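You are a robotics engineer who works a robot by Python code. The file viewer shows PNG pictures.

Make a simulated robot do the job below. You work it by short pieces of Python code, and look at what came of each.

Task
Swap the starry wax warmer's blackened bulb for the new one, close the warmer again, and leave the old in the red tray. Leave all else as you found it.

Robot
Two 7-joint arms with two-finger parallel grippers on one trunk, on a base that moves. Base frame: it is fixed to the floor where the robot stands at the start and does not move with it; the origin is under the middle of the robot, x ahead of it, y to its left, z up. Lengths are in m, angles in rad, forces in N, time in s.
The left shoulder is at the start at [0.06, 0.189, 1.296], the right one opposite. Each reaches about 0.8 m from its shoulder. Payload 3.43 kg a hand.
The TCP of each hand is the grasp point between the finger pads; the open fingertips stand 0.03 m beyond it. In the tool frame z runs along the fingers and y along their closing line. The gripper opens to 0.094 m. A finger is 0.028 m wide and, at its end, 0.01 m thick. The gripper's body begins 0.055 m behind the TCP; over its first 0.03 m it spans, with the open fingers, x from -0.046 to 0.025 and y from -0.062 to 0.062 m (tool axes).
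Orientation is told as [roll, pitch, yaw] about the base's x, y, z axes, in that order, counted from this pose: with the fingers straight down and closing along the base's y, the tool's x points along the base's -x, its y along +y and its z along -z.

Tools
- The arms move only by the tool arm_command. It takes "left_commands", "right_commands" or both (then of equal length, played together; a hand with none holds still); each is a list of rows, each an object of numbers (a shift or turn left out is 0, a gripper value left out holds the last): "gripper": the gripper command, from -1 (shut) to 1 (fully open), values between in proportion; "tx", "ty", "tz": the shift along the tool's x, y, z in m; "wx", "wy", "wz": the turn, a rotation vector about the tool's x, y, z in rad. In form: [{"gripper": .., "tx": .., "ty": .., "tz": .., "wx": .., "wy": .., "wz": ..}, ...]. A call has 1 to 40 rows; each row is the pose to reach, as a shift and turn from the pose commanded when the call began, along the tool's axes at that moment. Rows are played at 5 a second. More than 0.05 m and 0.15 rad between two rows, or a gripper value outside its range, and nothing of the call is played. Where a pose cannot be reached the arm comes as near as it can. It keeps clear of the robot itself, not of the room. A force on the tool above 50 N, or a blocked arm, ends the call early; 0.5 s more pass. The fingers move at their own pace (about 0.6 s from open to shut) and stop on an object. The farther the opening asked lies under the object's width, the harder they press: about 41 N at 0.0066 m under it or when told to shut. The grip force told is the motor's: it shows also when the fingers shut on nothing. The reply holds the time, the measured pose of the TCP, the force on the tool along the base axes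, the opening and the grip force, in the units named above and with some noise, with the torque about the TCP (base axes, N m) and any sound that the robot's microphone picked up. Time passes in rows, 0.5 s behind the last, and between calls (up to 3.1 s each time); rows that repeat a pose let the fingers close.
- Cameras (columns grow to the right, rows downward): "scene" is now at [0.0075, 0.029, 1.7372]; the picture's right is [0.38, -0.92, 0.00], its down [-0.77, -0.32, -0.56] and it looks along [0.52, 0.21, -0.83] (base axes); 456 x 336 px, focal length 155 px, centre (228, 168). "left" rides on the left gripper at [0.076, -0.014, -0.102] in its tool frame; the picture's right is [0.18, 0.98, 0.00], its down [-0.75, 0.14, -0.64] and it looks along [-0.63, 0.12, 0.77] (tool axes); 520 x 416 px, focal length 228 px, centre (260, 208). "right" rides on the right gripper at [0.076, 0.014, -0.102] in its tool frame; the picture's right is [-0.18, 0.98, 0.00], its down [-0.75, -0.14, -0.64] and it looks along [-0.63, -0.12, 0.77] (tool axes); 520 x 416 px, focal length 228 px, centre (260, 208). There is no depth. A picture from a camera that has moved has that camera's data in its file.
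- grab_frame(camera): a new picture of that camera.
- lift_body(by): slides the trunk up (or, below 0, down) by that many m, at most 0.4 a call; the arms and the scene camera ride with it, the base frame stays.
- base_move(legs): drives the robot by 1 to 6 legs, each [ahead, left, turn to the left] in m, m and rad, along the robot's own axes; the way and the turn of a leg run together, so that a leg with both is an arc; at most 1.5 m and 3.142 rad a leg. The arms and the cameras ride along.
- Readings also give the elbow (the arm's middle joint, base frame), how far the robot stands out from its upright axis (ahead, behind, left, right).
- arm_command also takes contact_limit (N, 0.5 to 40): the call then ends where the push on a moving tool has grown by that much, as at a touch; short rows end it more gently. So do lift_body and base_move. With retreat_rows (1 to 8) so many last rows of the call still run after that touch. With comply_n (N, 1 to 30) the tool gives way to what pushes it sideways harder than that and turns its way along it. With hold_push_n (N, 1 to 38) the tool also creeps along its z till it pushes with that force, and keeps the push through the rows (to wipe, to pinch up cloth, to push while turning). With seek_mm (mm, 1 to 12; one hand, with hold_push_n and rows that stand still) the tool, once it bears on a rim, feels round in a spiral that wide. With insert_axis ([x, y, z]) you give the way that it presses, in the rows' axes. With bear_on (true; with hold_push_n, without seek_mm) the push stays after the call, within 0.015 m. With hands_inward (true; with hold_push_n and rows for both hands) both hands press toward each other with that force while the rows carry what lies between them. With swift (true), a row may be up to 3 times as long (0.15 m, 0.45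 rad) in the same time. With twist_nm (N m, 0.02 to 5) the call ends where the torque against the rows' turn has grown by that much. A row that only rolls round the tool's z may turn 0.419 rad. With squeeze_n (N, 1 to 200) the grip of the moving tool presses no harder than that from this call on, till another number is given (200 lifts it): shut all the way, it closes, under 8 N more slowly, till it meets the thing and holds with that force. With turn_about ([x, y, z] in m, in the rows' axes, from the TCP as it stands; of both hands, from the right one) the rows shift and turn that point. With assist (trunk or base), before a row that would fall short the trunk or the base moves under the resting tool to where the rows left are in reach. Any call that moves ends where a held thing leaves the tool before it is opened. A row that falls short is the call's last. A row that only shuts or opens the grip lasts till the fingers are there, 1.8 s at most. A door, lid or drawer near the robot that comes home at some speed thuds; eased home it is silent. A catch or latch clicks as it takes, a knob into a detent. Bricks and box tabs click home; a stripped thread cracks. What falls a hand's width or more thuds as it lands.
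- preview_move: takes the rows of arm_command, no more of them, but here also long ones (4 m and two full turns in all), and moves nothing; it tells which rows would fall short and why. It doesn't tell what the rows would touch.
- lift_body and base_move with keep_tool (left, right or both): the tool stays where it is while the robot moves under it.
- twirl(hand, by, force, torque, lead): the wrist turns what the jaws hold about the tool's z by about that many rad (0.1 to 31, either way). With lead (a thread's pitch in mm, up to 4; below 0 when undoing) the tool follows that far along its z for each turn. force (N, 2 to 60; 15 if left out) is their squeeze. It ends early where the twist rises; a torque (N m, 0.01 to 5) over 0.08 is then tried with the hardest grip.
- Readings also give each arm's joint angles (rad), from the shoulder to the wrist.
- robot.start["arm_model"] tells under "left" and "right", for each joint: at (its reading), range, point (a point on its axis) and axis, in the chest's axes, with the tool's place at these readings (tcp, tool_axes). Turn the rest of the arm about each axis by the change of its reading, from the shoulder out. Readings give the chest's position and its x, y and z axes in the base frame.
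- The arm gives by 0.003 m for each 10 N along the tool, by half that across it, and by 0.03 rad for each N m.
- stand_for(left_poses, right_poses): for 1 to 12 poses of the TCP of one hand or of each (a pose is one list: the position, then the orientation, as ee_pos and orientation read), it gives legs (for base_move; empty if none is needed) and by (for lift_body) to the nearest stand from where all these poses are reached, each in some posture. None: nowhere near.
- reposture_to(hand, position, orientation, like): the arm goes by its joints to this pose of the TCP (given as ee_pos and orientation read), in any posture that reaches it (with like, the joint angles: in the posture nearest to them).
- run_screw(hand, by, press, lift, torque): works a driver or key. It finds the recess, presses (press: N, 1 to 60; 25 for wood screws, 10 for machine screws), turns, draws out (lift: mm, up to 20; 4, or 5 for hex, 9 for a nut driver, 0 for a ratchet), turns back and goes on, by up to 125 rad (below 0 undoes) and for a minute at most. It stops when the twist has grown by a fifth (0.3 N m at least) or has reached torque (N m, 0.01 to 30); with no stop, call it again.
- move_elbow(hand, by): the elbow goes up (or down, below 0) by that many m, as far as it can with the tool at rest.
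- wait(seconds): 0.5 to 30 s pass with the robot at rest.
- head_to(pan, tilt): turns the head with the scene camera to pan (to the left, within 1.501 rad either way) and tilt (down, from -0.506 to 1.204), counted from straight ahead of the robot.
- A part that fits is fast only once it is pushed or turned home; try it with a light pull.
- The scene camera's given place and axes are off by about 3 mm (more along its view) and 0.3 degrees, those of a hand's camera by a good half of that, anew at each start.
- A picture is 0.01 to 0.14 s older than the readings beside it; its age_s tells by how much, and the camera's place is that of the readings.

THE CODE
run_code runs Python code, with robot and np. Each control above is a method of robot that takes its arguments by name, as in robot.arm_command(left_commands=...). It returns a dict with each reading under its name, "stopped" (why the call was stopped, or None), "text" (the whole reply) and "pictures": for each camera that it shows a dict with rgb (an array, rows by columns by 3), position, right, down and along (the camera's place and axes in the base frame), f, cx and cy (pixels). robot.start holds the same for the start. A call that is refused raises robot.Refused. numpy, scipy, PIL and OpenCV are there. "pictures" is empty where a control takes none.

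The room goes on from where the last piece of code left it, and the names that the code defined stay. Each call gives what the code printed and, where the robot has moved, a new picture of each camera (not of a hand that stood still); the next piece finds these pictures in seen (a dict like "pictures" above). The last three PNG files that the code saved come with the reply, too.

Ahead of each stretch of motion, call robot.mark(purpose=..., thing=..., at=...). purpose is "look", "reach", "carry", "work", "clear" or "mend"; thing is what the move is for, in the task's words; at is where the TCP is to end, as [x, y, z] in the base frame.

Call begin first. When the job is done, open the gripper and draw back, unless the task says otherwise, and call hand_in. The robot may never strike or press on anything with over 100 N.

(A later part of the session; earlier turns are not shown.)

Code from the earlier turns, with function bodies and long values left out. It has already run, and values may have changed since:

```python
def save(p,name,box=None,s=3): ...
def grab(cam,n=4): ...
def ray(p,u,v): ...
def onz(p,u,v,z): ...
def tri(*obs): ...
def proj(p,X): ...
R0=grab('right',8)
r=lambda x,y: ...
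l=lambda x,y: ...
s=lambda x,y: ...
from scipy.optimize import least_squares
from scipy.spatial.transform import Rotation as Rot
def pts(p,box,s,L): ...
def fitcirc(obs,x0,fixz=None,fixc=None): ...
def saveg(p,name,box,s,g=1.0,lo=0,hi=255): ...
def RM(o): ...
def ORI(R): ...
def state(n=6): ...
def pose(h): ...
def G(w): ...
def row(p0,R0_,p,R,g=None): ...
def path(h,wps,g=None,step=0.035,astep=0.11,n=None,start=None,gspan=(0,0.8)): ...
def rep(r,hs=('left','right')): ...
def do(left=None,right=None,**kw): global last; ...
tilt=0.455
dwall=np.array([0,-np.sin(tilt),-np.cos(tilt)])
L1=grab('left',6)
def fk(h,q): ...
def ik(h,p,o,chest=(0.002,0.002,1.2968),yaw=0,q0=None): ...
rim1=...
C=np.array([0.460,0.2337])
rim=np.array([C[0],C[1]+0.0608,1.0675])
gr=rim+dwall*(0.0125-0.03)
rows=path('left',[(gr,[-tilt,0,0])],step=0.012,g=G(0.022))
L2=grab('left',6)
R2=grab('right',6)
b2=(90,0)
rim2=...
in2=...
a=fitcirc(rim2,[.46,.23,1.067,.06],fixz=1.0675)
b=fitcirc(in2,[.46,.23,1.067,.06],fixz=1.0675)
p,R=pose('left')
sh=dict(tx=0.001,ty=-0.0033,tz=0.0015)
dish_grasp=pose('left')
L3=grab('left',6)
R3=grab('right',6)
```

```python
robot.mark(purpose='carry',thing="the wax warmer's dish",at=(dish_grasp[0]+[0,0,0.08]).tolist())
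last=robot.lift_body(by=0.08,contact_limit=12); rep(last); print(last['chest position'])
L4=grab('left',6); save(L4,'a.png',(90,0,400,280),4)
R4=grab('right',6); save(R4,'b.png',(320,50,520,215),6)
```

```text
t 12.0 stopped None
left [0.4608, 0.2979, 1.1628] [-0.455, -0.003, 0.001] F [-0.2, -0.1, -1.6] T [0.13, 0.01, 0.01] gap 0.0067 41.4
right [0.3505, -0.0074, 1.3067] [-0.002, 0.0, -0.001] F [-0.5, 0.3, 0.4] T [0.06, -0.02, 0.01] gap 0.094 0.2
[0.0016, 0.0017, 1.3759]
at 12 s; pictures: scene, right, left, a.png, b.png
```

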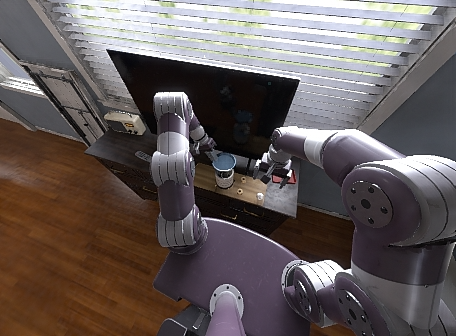

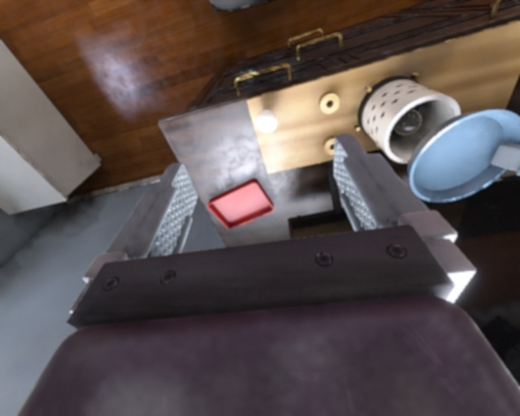

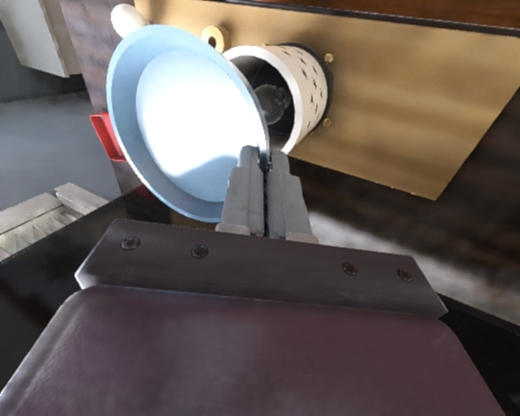

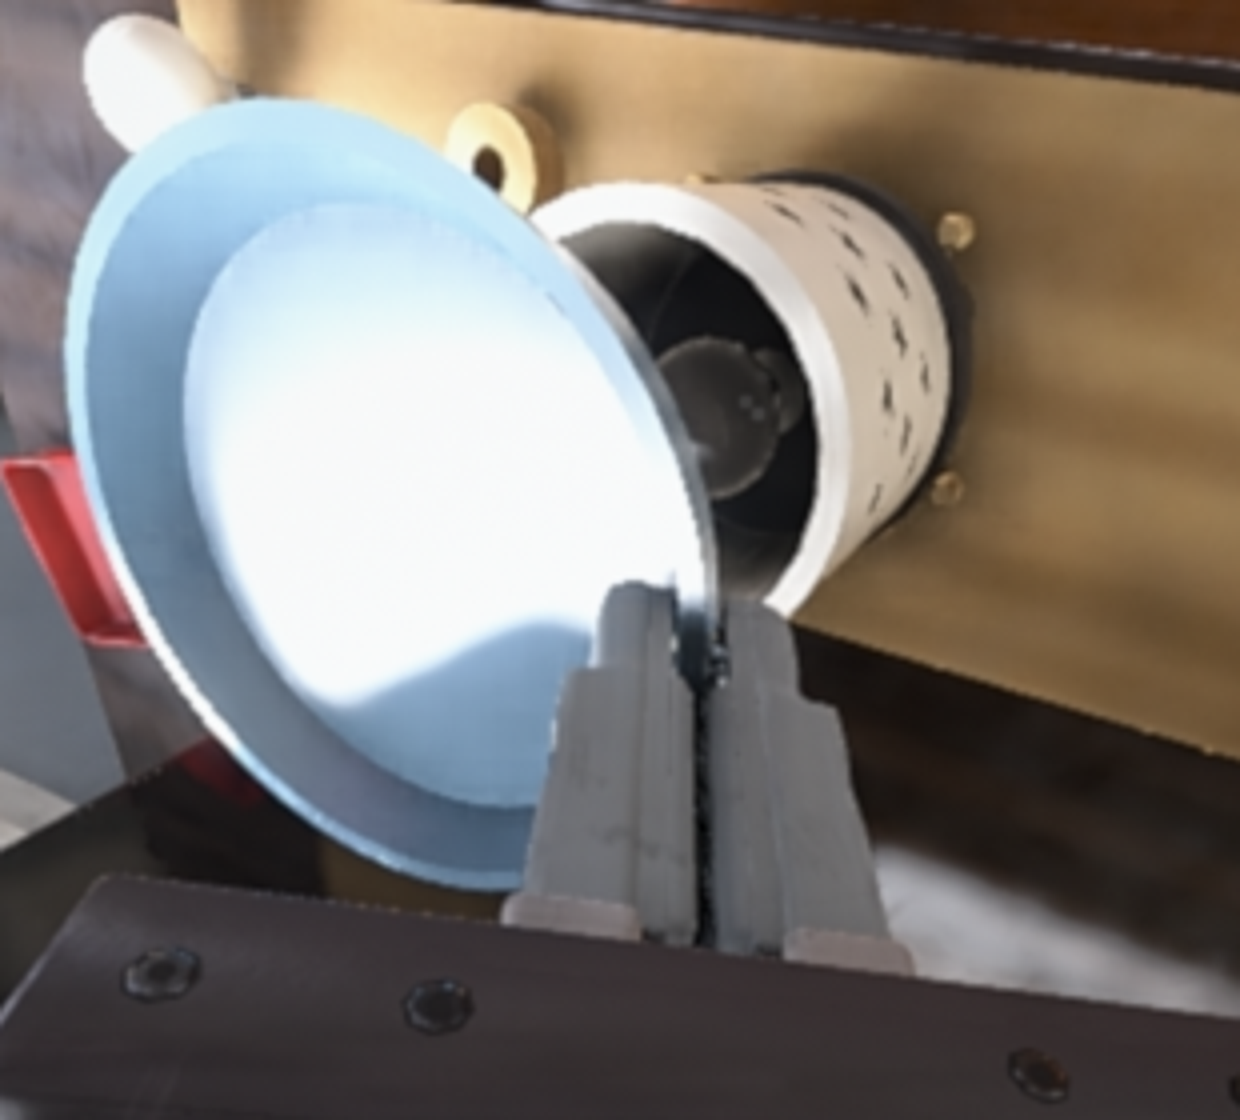

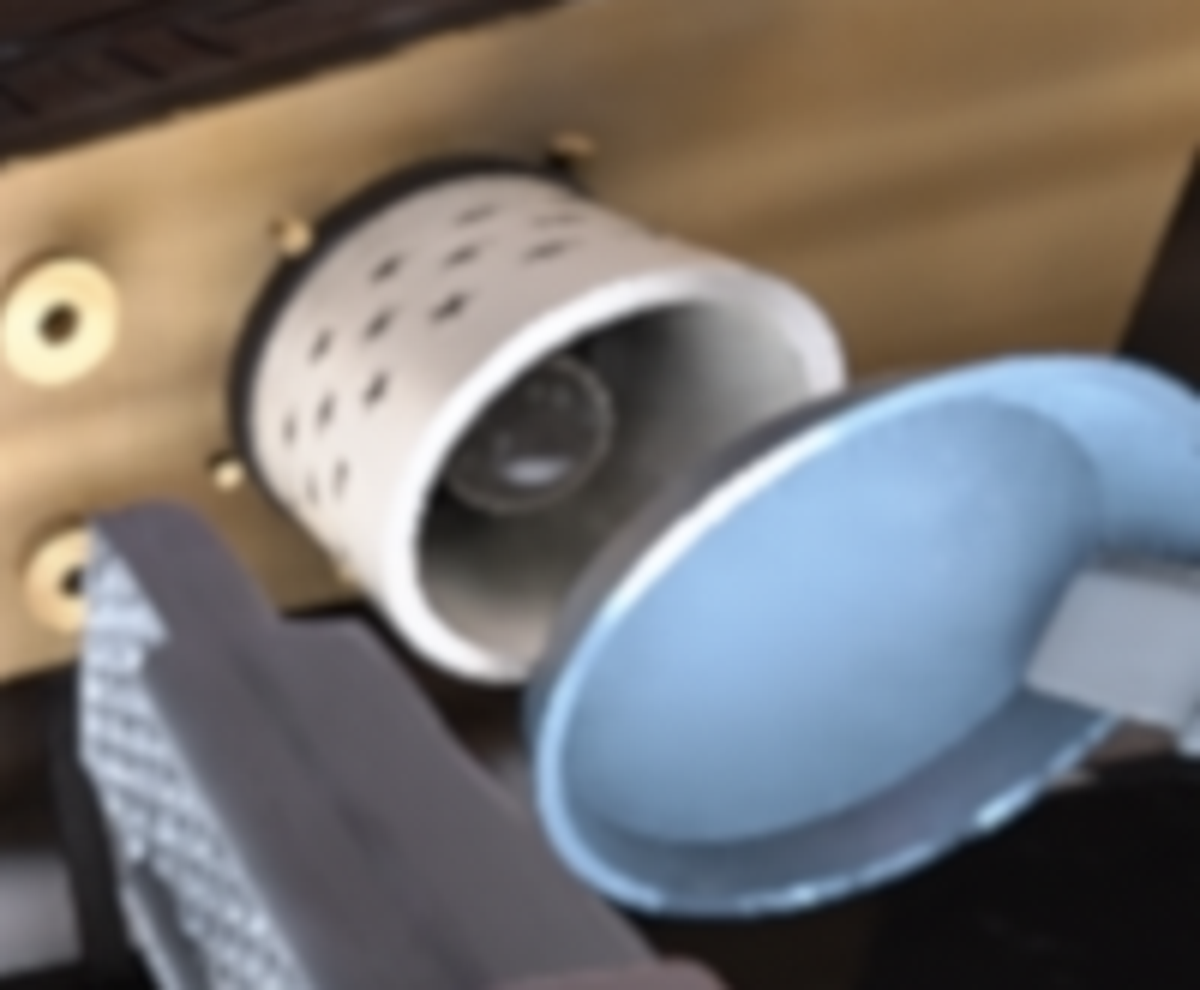

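```python
b4=(320,50)
oR=pts(R4,b4,6,[(384,560),(400,460),(450,385),(540,315),(620,277),(700,264),(780,283),(830,330),(847,380),(410,635),(460,674),(510,686)])
oL=pts(L4,b2,4,[(540,207),(590,186),(650,182),(720,206),(790,275),(835,370),(850,460),(835,550),(800,605)])
iR=pts(R4,b4,6,[(416,550),(435,465),(490,395),(570,337),(640,308),(700,301),(770,322),(805,380),(435,610),(480,645),(520,654)])
iL=pts(L4,b2,4,[(570,236),(630,222),(700,243),(760,295),(803,375),(819,460),(805,540),(770,593)])
print('outer',fitcirc(oR+oL,[.46,.23,1.05,.055]));print('inner',fitcirc(iR+iL,[.46,.23,1.05,.045]))
def fitsph(obs,x0,fixr=None):
    def res(x):
        o=[]
        for p,u,v in obs:
            a,d=ray(p,u,v); o.append(np.linalg.norm(np.cross(x[:3]-a,d))-(x[3] if fixr is None else fixr))
        return o
    o=least_squares(res,x0); return o.x.round(4),round(float(np.std(o.fun)),5)
sR=pts(R4,b4,6,[(570,355),(602,380),(614,420),(598,465),(560,500),(510,515),(465,503),(447,475)])
sL=pts(L4,b2,4,[(665,357),(700,337),(745,348),(780,420),(768,465),(735,495),(715,498)])
print('old',fitsph(sR+sL,[.46,.23,1.0,.02]))
nL=pts(L1,(50,0),14,[(158,170),(185,60),(200,320),(290,450),(420,535),(560,572),(680,550),(620,105),(530,30)])
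nR=pts(R0,(235,95),10,[(205,440),(225,370),(455,440),(435,370),(425,530),(330,575),(240,530)])
print('new',fitsph(nL+nR,[.43,0,.97,.02]))
saveg(L4,'a.png',(220,40,340,160),9,0.5)
saveg(R4,'b.png',(240,70,470,190),6,0.8)
```

```text
outer (array([0.4583, 0.2328, 1.0531, 0.0556]), 0.00131)
inner (array([0.4577, 0.2336, 1.0535, 0.0471]), 0.00058)
old (array([0.4578, 0.2339, 1.011 , 0.0209]), 0.0007)
new (array([ 0.427 , -0.0079,  0.9698,  0.021 ]), 0.00059)
at 12 s; pictures: a.png, b.png
```

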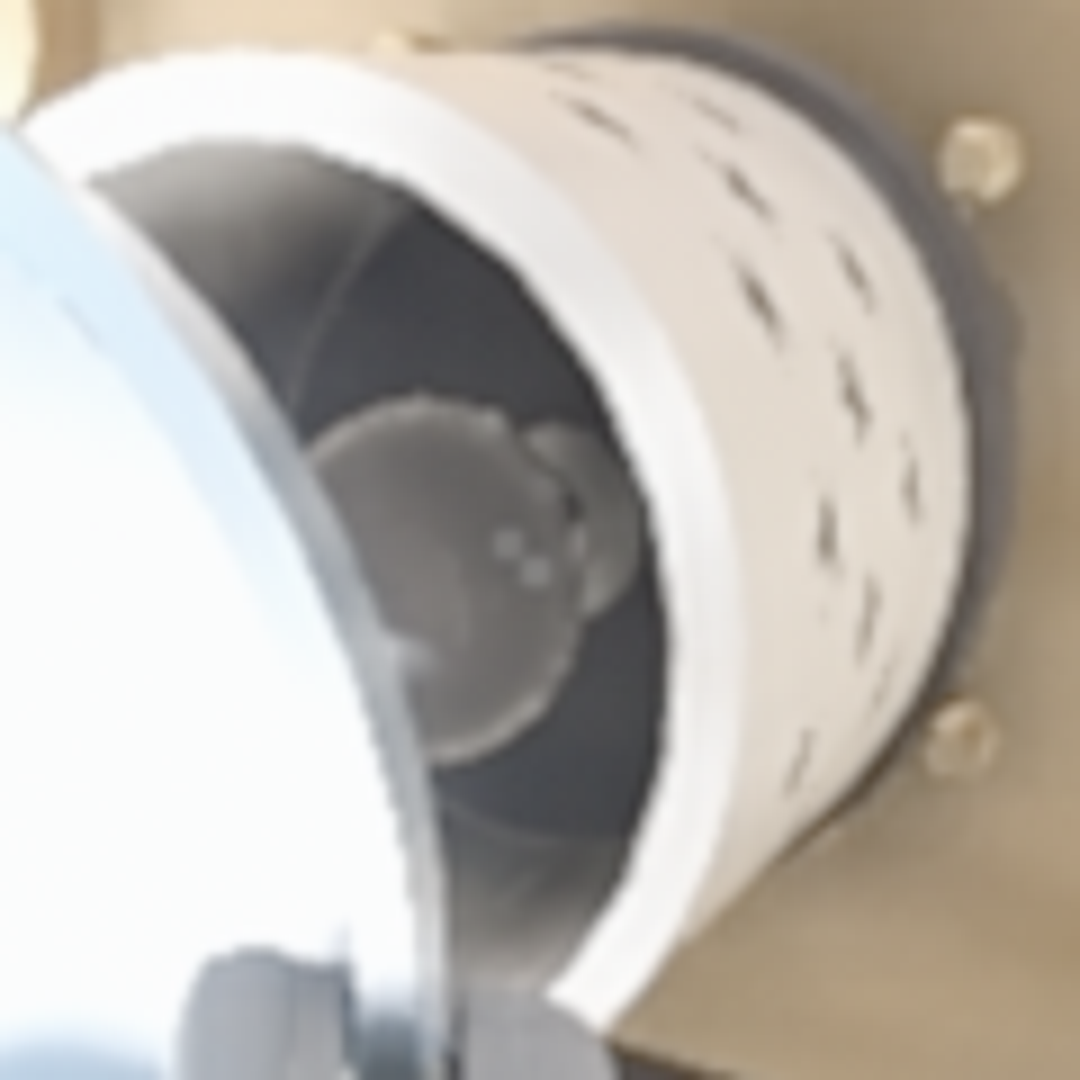

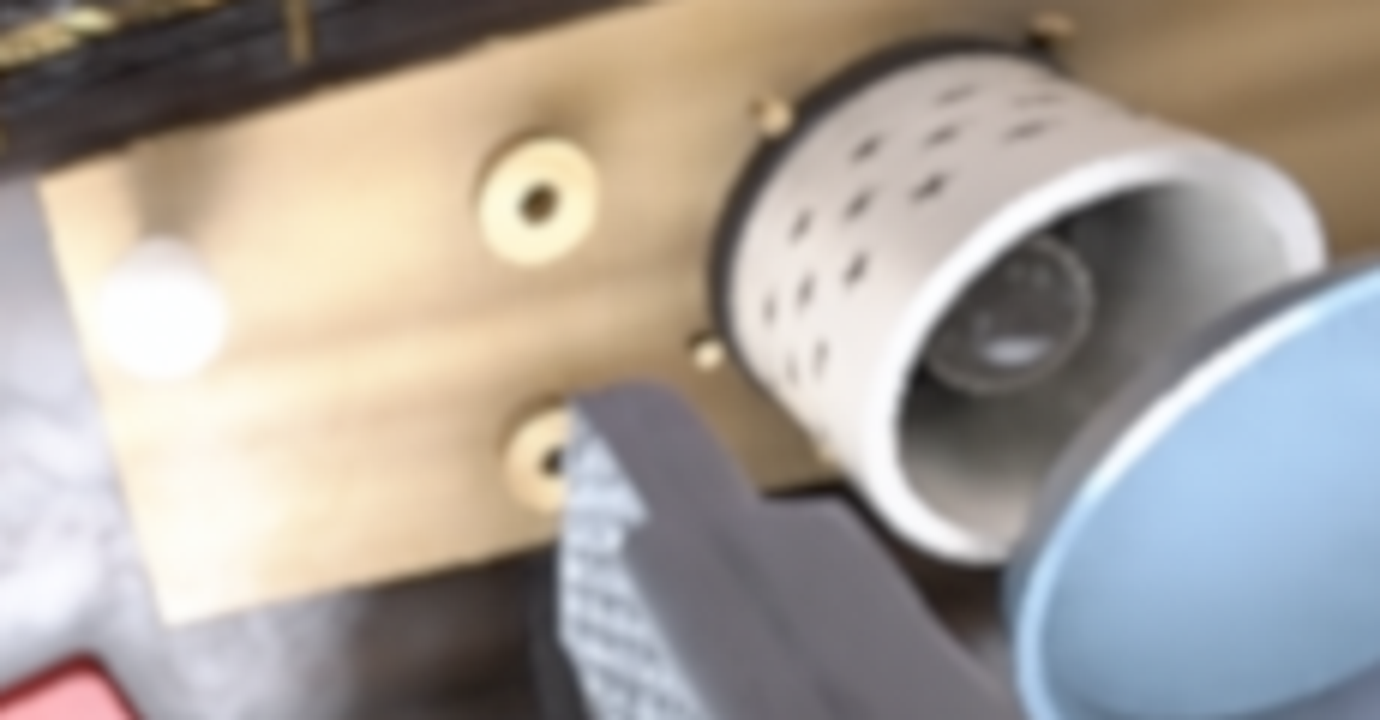

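```python
# finger profile from the picture (side face x=+0.014 in the tool frame)
cam=dict(position=np.array([0.076,-0.014,-0.102]),right=np.array([0.1837,0.983,0]),down=np.array([-0.7546,0.1407,-0.6409]),along=np.array([-0.6299,0.1182,0.7676]),f=227.6,cx=260,cy=208)
for x,y in [(775,608),(835,622),(850,705),(885,715),(920,835),(948,948),(617,577),(555,580),(540,655),(505,657),(475,770),(445,880)]:
    o,d=ray(cam,90+x/4,y/4); print((x,y),(o+d*(0.014-o[0])/d[0]).round(4))
robot.mark(purpose='carry',thing="the wax warmer's dish",at=(pose('left')[0]+[0,0.21,0]).tolist())
last=robot.base_move(legs=[[0,0.21,0]]); rep(last); print(last['chest position'],last['robot x, y, heading'])
L5=grab('left',6); save(L5,'a.png',(0,0,400,280),3)
R5=grab('right',6); save(R5,'b.png',(120,20,400,240),5)
```

```text
(775, 608) [0.014  0.0132 0.033 ]
(835, 622) [0.014  0.023  0.0317]
(850, 705) [0.014  0.0217 0.0064]
(885, 715) [0.014  0.0265 0.0052]
(920, 835) [ 0.014   0.0261 -0.0207]
(948, 948) [ 0.014   0.0253 -0.0387]
(617, 577) [ 0.014  -0.0125  0.0342]
(555, 580) [ 0.014  -0.0217  0.0293]
(540, 655) [ 0.014  -0.0213  0.0062]
(505, 657) [ 0.014  -0.0257  0.0042]
(475, 770) [ 0.014  -0.0253 -0.0209]
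(445, 880) [ 0.014  -0.0251 -0.0386]
t 14.3 stopped None
left [0.4605, 0.5127, 1.1629] [-0.454, -0.002, 0.0] F [0.3, 0.3, -2.5] T [0.1, -0.03, 0.0] gap 0.0067 41.0
right [0.35, 0.2067, 1.3077] [-0.004, 0.0, -0.001] F [0.1, 0.1, -0.3] T [0.0, -0.01, 0.01] gap 0.094 0.2
[0.003, 0.2152, 1.3754] [0.0006, 0.2077, -0.0]
at 14 s; pictures: scene, right, left, a.png, b.png
```

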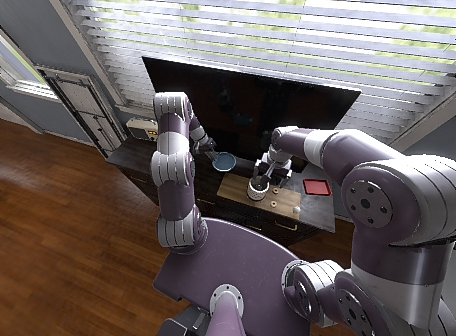

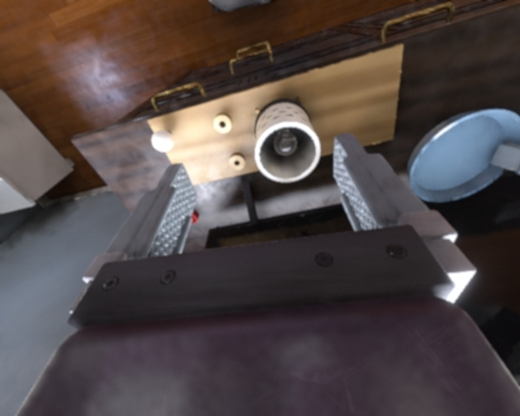

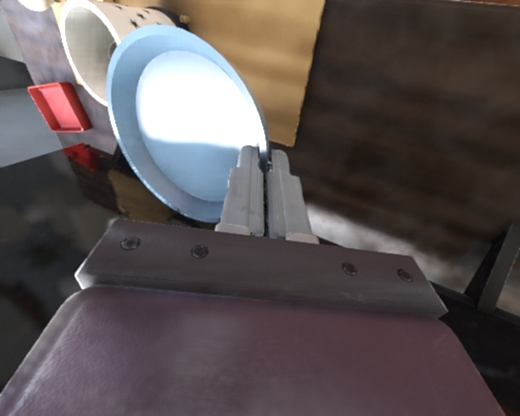

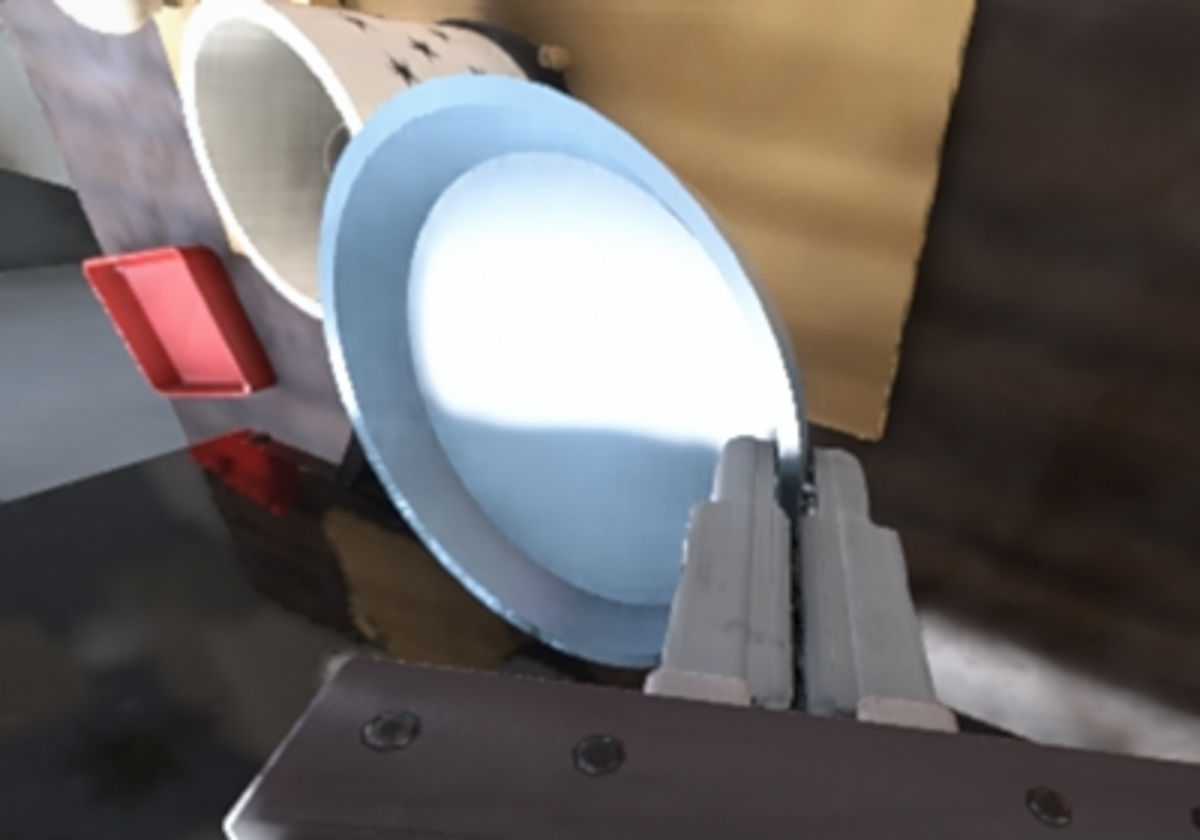

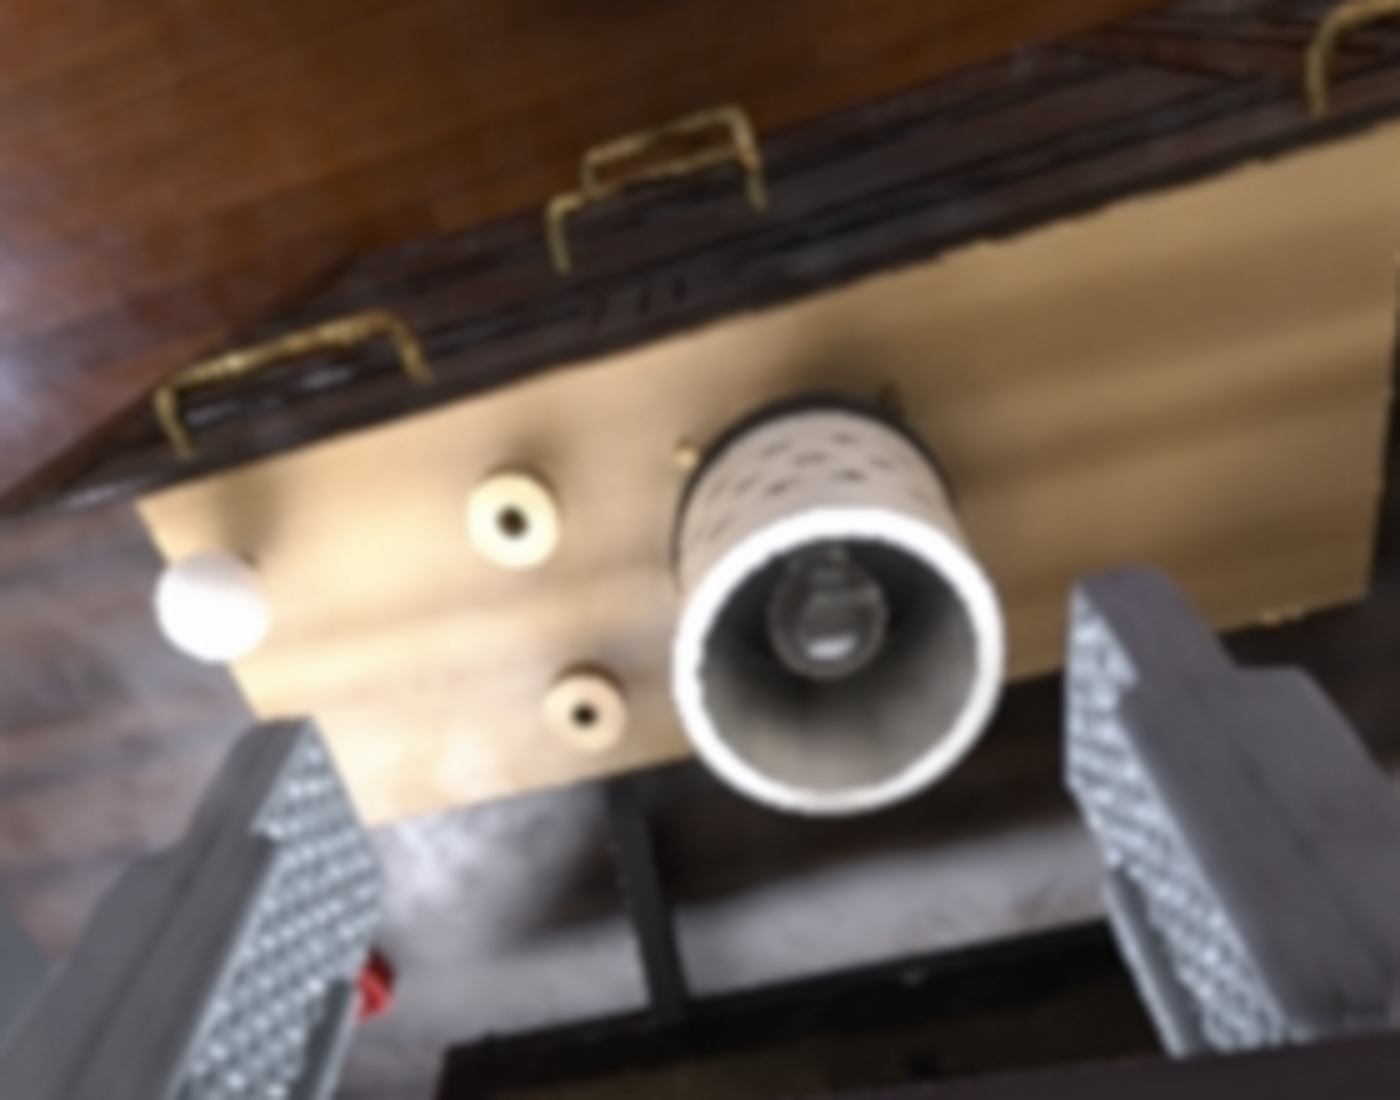

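```python
b5=(120,20)
i5=pts(R5,b5,5,[(700,670),(720,605),(770,555),(850,536),(920,555),(965,605),(980,660),(955,730),(900,778),(830,796),(760,780),(715,735)])
o5=pts(R5,b5,5,[(673,670),(700,590),(760,530),(850,506),(935,530),(987,590),(1004,660),(975,742),(910,797),(830,815),(750,797),(695,745)])
s5=pts(R5,b5,5,[(768,615),(785,570),(870,575),(888,615),(870,660),(828,680),(785,660)])
print(fitcirc(i5,[.46,.23,1.05,.047],fixz=1.0535),fitcirc(o5,[.46,.23,1.05,.047],fixz=1.0535),fitcirc(i5+iR,[.46,.23,1.05,.047]),fitsph(s5+sR,[.46,.23,1.0,.02]))
W=np.array([0.458,0.234])
rows=path('right',[([W[0]-0.02,W[1]-0.005,1.19],[0,0,0]),([W[0],W[1],1.10],[0,0,0])],g=G(0.052))
pv=robot.preview_move(right_commands=rows)['text'];print(len(rows),pv)
if pv.startswith('every'):
    robot.mark(purpose='reach',thing='the blackened bulb',at=[W[0],W[1],1.03])
    do(right=rows); print(last['right_joint angles'],last['chest position'])
    R6=grab('right',8); save(R6,'b.png',(150,40,380,240),6)
    L6=grab('left',6); save(L6,'a.png',(0,0,200,160),6)
```

```text
(array([0.4579, 0.2336, 1.0503, 0.0477]), 0.00046) (array([0.4578, 0.2336, 1.0682, 0.0562]), 0.00064) (array([0.4573, 0.2335, 1.0543, 0.0475]), 0.00046) (array([0.457 , 0.2336, 1.0096, 0.0219]), 0.00064)
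9 every row is in reach
t 17.1 stopped None
right [0.4578, 0.2334, 1.1005] [0.0, 0.005, 0.002] F [-0.9, 0.4, 0.2] T [0.01, 0.01, 0.02] gap 0.0518 0.1
   right joints allow a turn about the tool's z of : [2.443, -3.491]
[-0.487, 0.702, 0.586, 1.248, 0.003, 0.607, 0.483] [0.0032, 0.2131, 1.377]
at 17 s; pictures: scene, right, b.png, a.png
```

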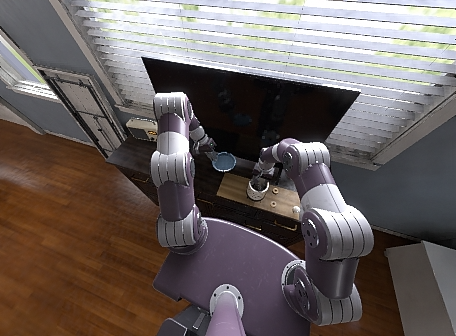

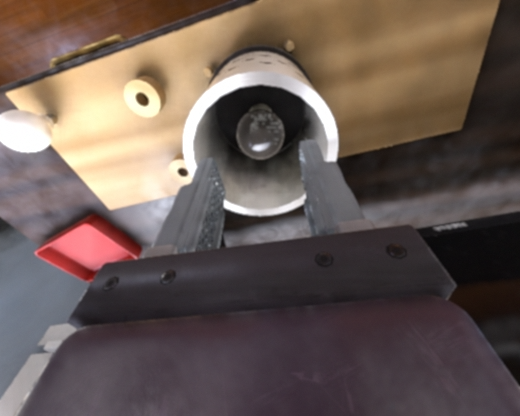

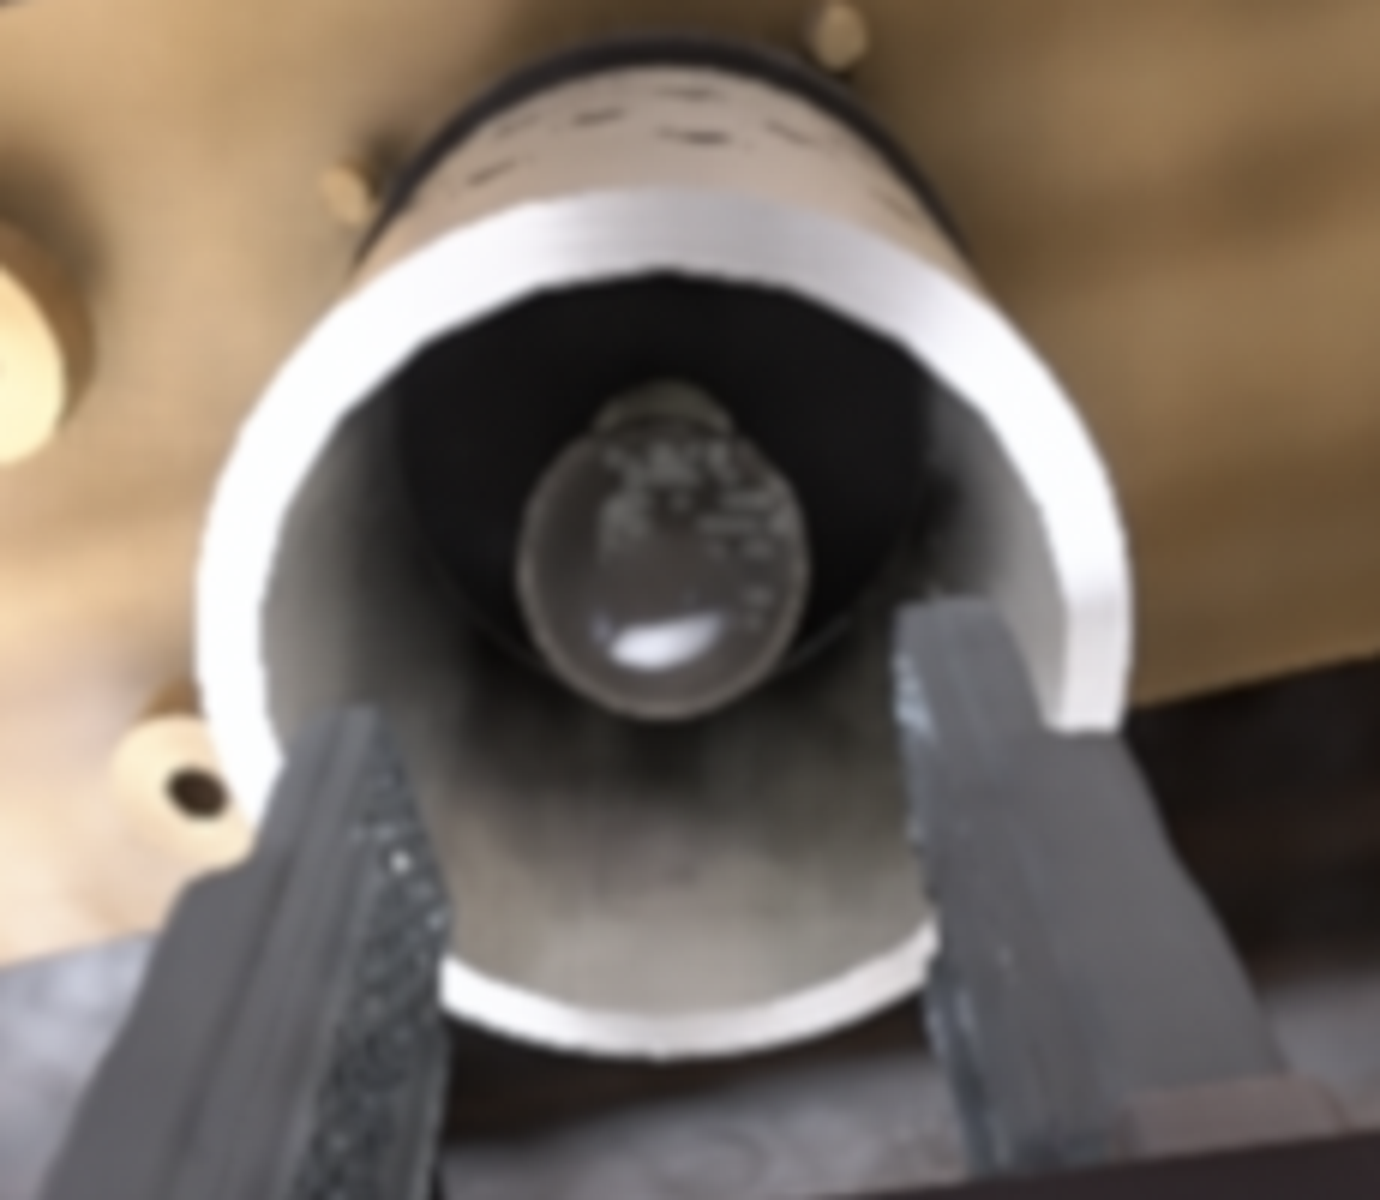

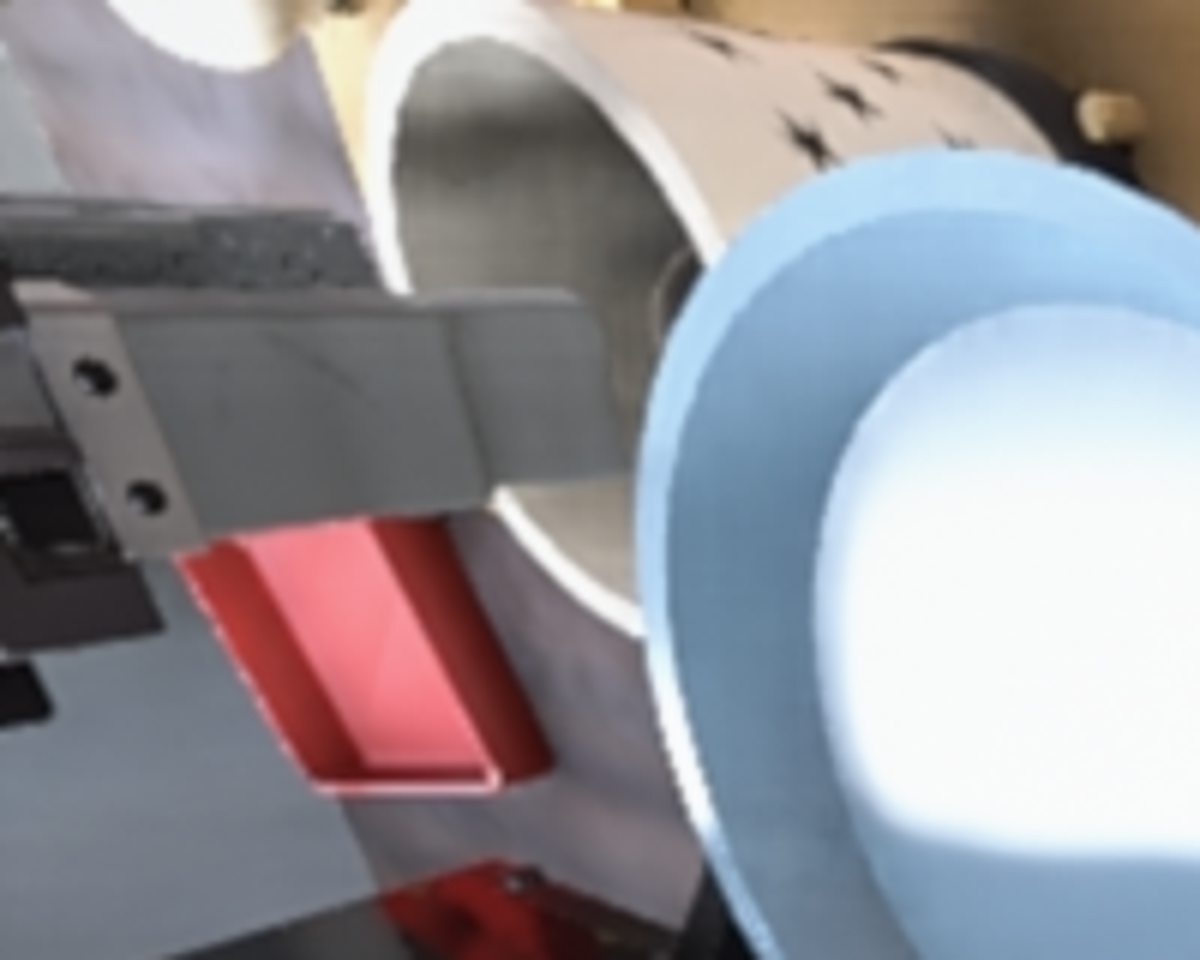

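```python
b6=(150,40)
i6=pts(R6,b6,6,[(260,620),(280,520),(342,415),(420,348),(540,291),(665,268),(790,287),(905,343),(985,412),(1043,510),(1066,610),(1060,700),(275,740),(450,955),(560,1003),(665,1017),(780,998),(920,935)])
o6=pts(R6,b6,6,[(197,620),(220,480),(300,340),(420,245),(540,200),(665,187),(800,205),(930,260),(1040,360),(1108,480),(1132,600),(1120,710),(215,750),(450,1005),(560,1045),(665,1058),(790,1040),(915,988)])
s6=pts(R6,b6,6,[(517,570),(528,505),(800,505),(812,570),(795,640),(740,700),(665,722),(590,702),(535,640)])
print('in',fitcirc(i6,[.46,.23,1.05,.047],fixz=1.0535),fitcirc(i6+i5+iR,[.46,.23,1.05,.047]))
print('out',fitcirc(o6,[.46,.23,1.05,.047],fixz=1.0535),fitcirc(o6+o5+oR,[.46,.23,1.05,.047]))
print('bulb',fitsph(s6+s5+sR,[.46,.23,1.0,.02]),fitsph(s6+s5+sR+sL,[.46,.23,1.0,.02]),fitsph(s6,[.46,.23,1.0,.02],fixr=.021))
def camR(p): return np.array([p['right'],p['down'],p['along']]).T
p,R=pose('right'); print(R.T@(R6['position']-p)); print((R.T@camR(R6)).T.round(4))
p,R=np.array(robot.start['right_ee_pos']),RM(robot.start['right_orientation']); print(R.T@(R0['position']-p)); print((R.T@camR(R0)).T.round(4))
camr=dict(position=np.array([0.076,0.014,-0.102]),right=np.array([-0.184,0.983,0]),down=np.array([-0.7549,-0.1412,-0.6405]),along=np.array([-0.6295,-0.1178,0.768]),f=227.6,cx=260,cy=208)
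for x,y in [(375,708),(897,607),(190,882),(1120,735),(248,862),(1052,732),(110,1040),(1240,985)]:
    o,d=ray(camr,150+x/6,40+y/6); print((x,y),(o+d*(0.014-o[0])/d[0]).round(4))
T=lambda obs:[(camr,u,v) for _,u,v in obs]
print('tool frame',fitsph(T(s6),[0,0,.09,.02],fixr=.021),fitsph(T(s6),[0,0,.09,.02],fixr=.0205),fitcirc(T(i6),[0,0,.047,.047],fixz=.047))
```

```text
in (array([0.4575, 0.2329, 1.05  , 0.0477]), 0.00026) (array([0.457 , 0.2332, 1.0547, 0.0474]), 0.00042)
out (array([0.4578, 0.2327, 1.05  , 0.0551]), 0.00021) (array([0.4583, 0.2332, 1.0524, 0.056 ]), 0.00088)
bulb (array([0.4568, 0.2333, 1.0106, 0.0217]), 0.00063) (array([0.4574, 0.2334, 1.0104, 0.0214]), 0.00084) (array([0.4568, 0.2331, 1.0127, 0.02  ]), 7e-05)
[ 0.07668269  0.01375237 -0.10181786]
[[-0.1863  0.9824  0.0015]
 [-0.7538 -0.1419 -0.6416]
 [-0.6302 -0.1206  0.7671]]
[ 0.07691396  0.01372007 -0.10152764]
[[-1.833e-01  9.831e-01 -8.000e-04]
 [-7.553e-01 -1.413e-01 -6.399e-01]
 [-6.292e-01 -1.166e-01  7.684e-01]]
(375, 708) [ 0.014  -0.0286  0.0305]
(897, 607) [0.014  0.0273 0.0328]
(190, 882) [ 0.014  -0.0413  0.0013]
(1120, 735) [0.014  0.0417 0.0008]
(248, 862) [ 0.014  -0.0362  0.0031]
(1052, 732) [0.014  0.0366 0.003 ]
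(110, 1040) [ 0.014  -0.0419 -0.0205]
(1240, 985) [ 0.014   0.041  -0.0325]
tool frame (array([0.0001, 0.0004, 0.0877, 0.02  ]), 7e-05) (array([0.0019, 0.0008, 0.0832, 0.02  ]), 7e-05) (array([-0.0006,  0.0002,  0.047 ,  0.0478]), 0.00027)
at 17 s; pictures: none, as the robot has not moved
```

```python
W=np.array([0.4574,0.2332])
rows=path('right',[([W[0],W[1],1.028],[0,0,0])],step=0.02)
do(right=rows,contact_limit=5)
R7=grab('right',8); save(R7,'b.png',(150,40,380,240),6)
L7=grab('left',6); save(L7,'a.png',(0,0,200,160),6)
```

```text
t 20.5 stopped None
right [0.4556, 0.2306, 1.0281] [0.001, -0.002, 0.0] F [-0.2, 0.5, -0.3] T [0.0, 0.0, 0.01] gap 0.0518 0.0
   right joints allow a turn about the tool's z of : [2.443, -3.491]
at 20 s; pictures: scene, right, b.png, a.png
```

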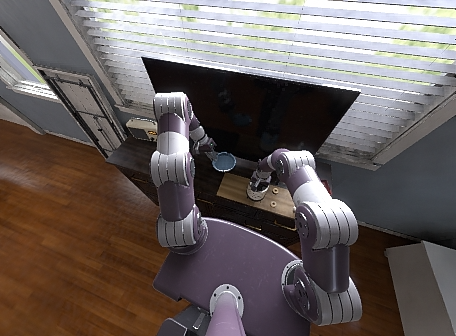

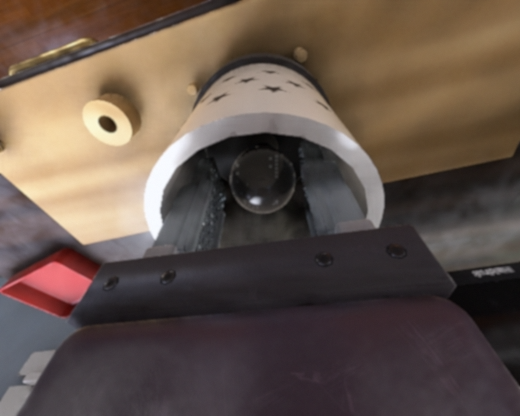

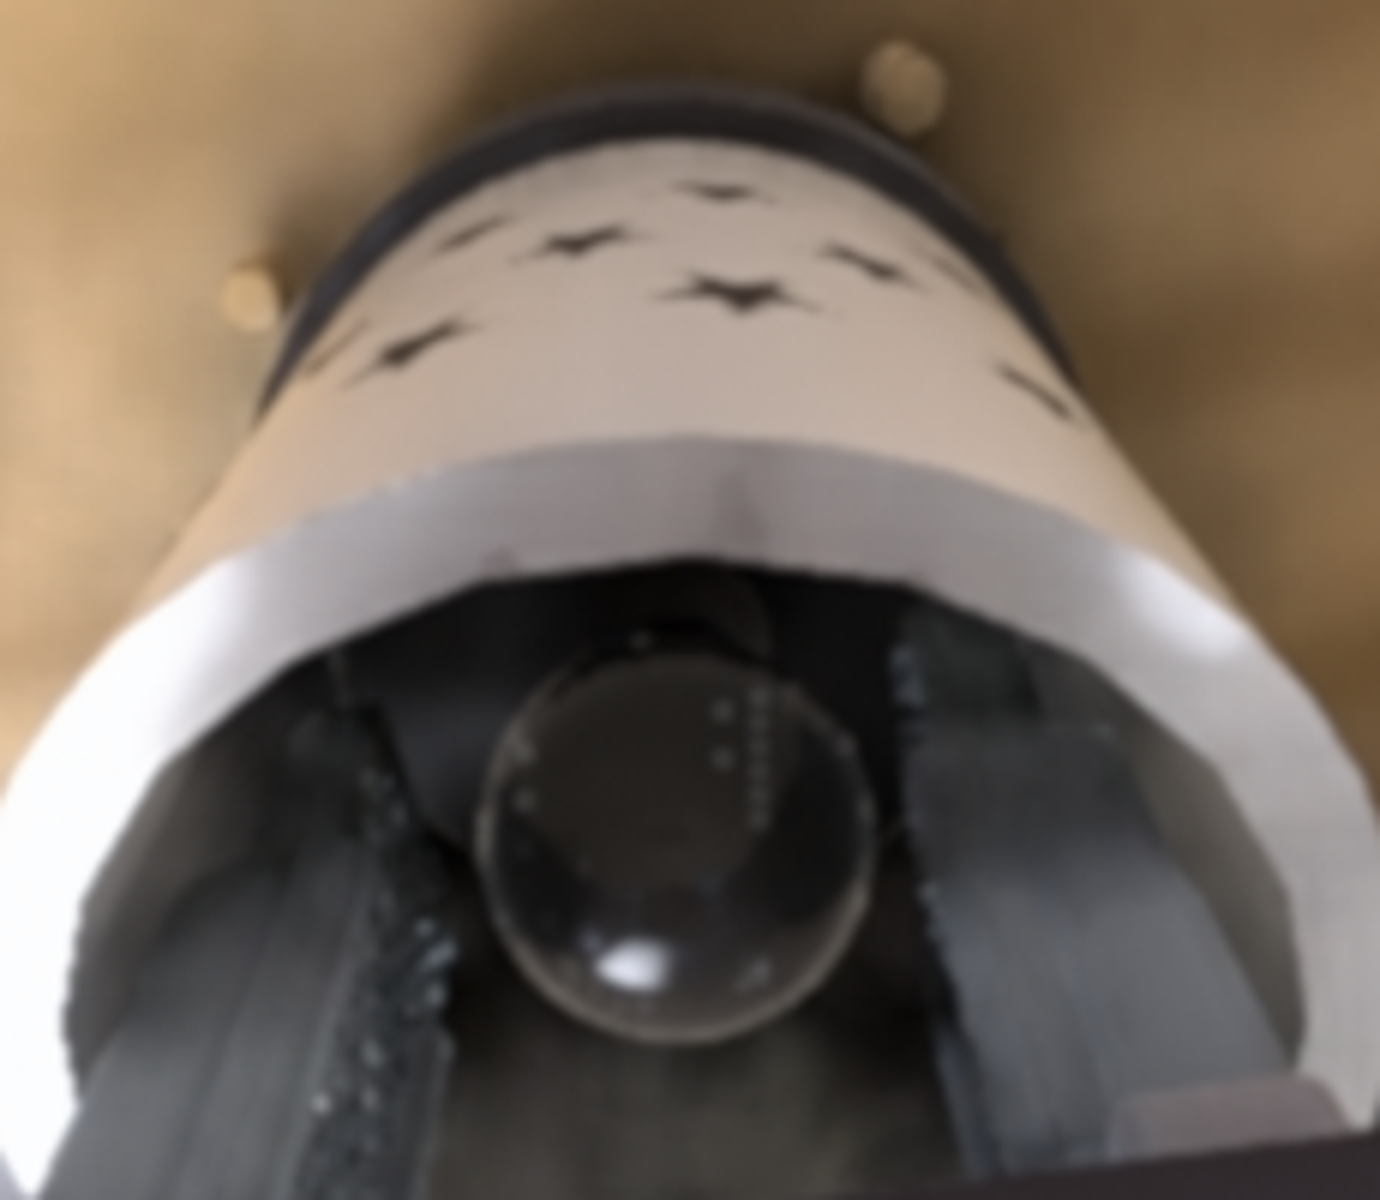

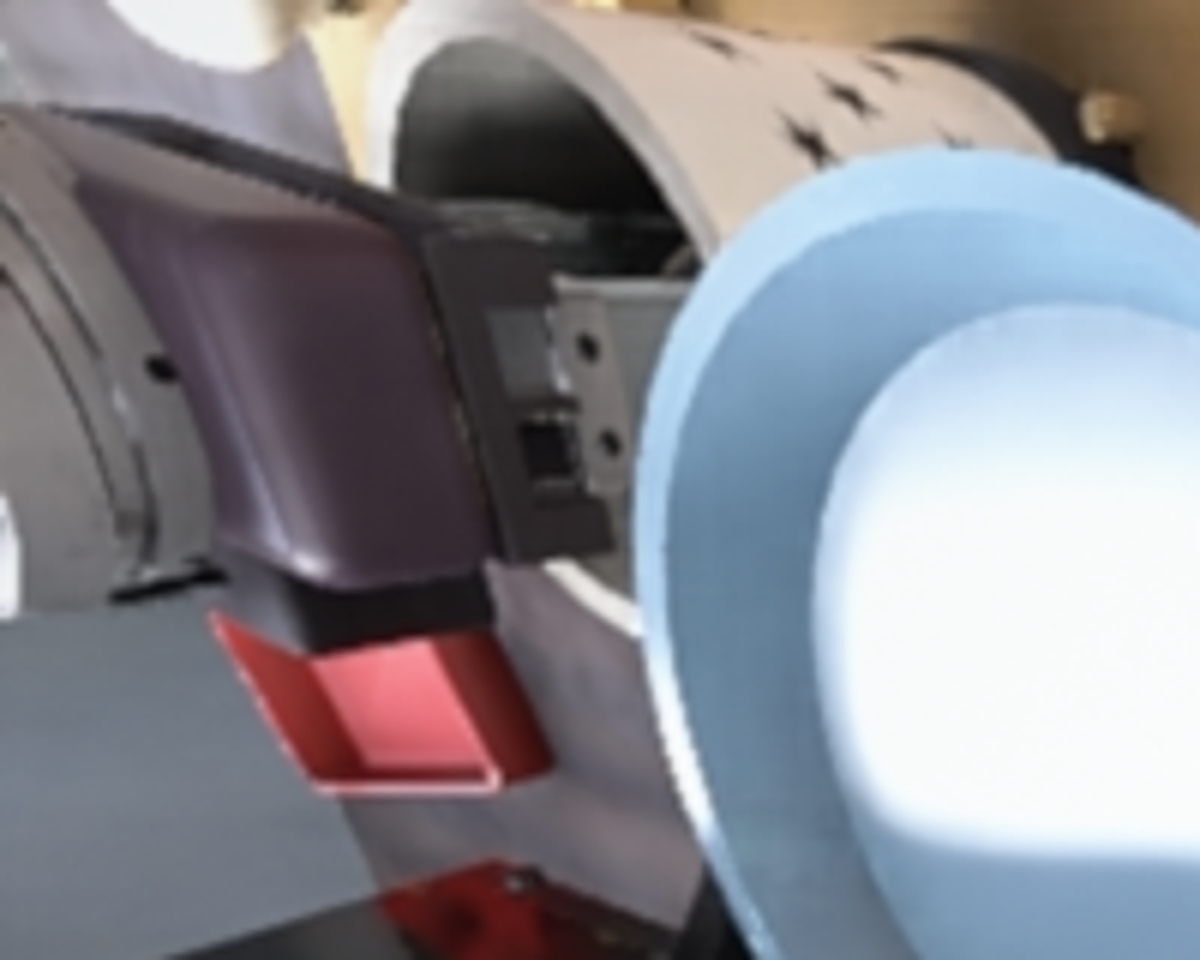

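```python
s7=pts(R7,b6,6,[(474,840),(490,765),(520,715),(850,740),(877,830),(860,925),(800,1005),(740,1038),(675,1047),(590,1027),(525,975),(485,905)])
i7=pts(R7,b6,6,[(62,1030),(78,915),(160,772),(295,662),(480,582),(695,556),(905,582),(1085,658),(1217,762),(1292,890),(1308,1020)])
print(fitsph(s7+s6+s5+sR+sL,[.46,.23,1.0,.02]),fitsph(s7+s6,[.46,.23,1.0,.02]))
print(fitcirc(i7+i6+i5+iR,[.46,.23,1.05,.047]),fitcirc(i7+i6,[.46,.23,1.05,.047]))
for rr in (.021,.0215,.022): print(rr,fitsph(T(s7),[0,0,.02,.02],fixr=rr),fitsph(s7,[.46,.23,1.0,.02],fixr=rr))
print(fitcirc(T(i7),[0,0,-.025,.047],fixz=-.0255))
Mr=Rot.from_matrix(camR(camr)).as_matrix()
def tcp_from_cam(P,h='right'):
    c=camr if h=='right' else cam
    R=Rot.from_matrix(camR(P)).as_matrix()@Rot.from_matrix(camR(c)).as_matrix().T
    return P['position']-R@c['position'],R
for P in (R0,R4,R5,R6,R7):
    p,R=tcp_from_cam(P); print(p.round(4),ORI(R).round(4))
```

```text
(array([0.4575, 0.2333, 1.01  , 0.0213]), 0.0008) (array([0.4594, 0.2325, 1.0068, 0.0215]), 0.00019)
(array([0.4569, 0.2332, 1.0546, 0.0474]), 0.00045) (array([0.4585, 0.2328, 1.0515, 0.0484]), 0.00028)
0.021 (array([-0.002 ,  0.0011,  0.0192,  0.02  ]), 0.0001) (array([0.4583, 0.2326, 1.0087, 0.02  ]), 0.0001)
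0.0215 (array([-0.0039,  0.0008,  0.0221,  0.02  ]), 0.0001) (array([0.4601, 0.2323, 1.0059, 0.02  ]), 0.0001)
0.022 (array([-0.0057,  0.0005,  0.025 ,  0.02  ]), 0.0001) (array([0.462, 0.232, 1.003, 0.02 ]), 0.0001)
(array([-0.0007,  0.0016, -0.0249,  0.0476]), 0.0001)
[ 0.3494 -0.0063  1.2274] [-0.0011  0.0005 -0.0003]
[ 0.3495 -0.0057  1.3082] [-0.0027 -0.0001  0.0007]
[0.3497 0.2076 1.3064] [-0.0042  0.0012 -0.0006]
[0.4572 0.2328 1.1004] [-0.0017  0.0038 -0.0003]
[0.4562 0.2315 1.028 ] [ 0.0007 -0.0038 -0.0013]
at 20 s; pictures: none, as the robot has not moved
```

```python
sh=dict(tx=-0.001,ty=0.0015,tz=0.0)
do(right=[dict(sh,gripper=G(0.048)),dict(sh,gripper=-1),dict(sh,gripper=-1),dict(sh,gripper=-1)],squeeze_n=14)
R8=grab('right',8); saveg(R8,'b.png',(150,40,380,240),6,0.7)
p,R=tcp_from_cam(R8); print(p.round(4),ORI(R).round(4))
```

```text
t 22.1 stopped None
right [0.4572, 0.2324, 1.0277] [-0.001, 0.0, -0.002] F [-1.6, -3.4, 0.0] T [0.0, -0.02, -0.04] gap 0.0394 11.7
   left_mean force : [-0.18, -0.05, -1.75]
   right_mean force : [-0.36, -2.47, 0.2]
   right joints allow a turn about the tool's z of : [2.443, -3.491]
[0.4584 0.2329 1.0282] [-0.0032 -0.0034  0.0015]
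at 22 s; pictures: scene, right, b.png
```

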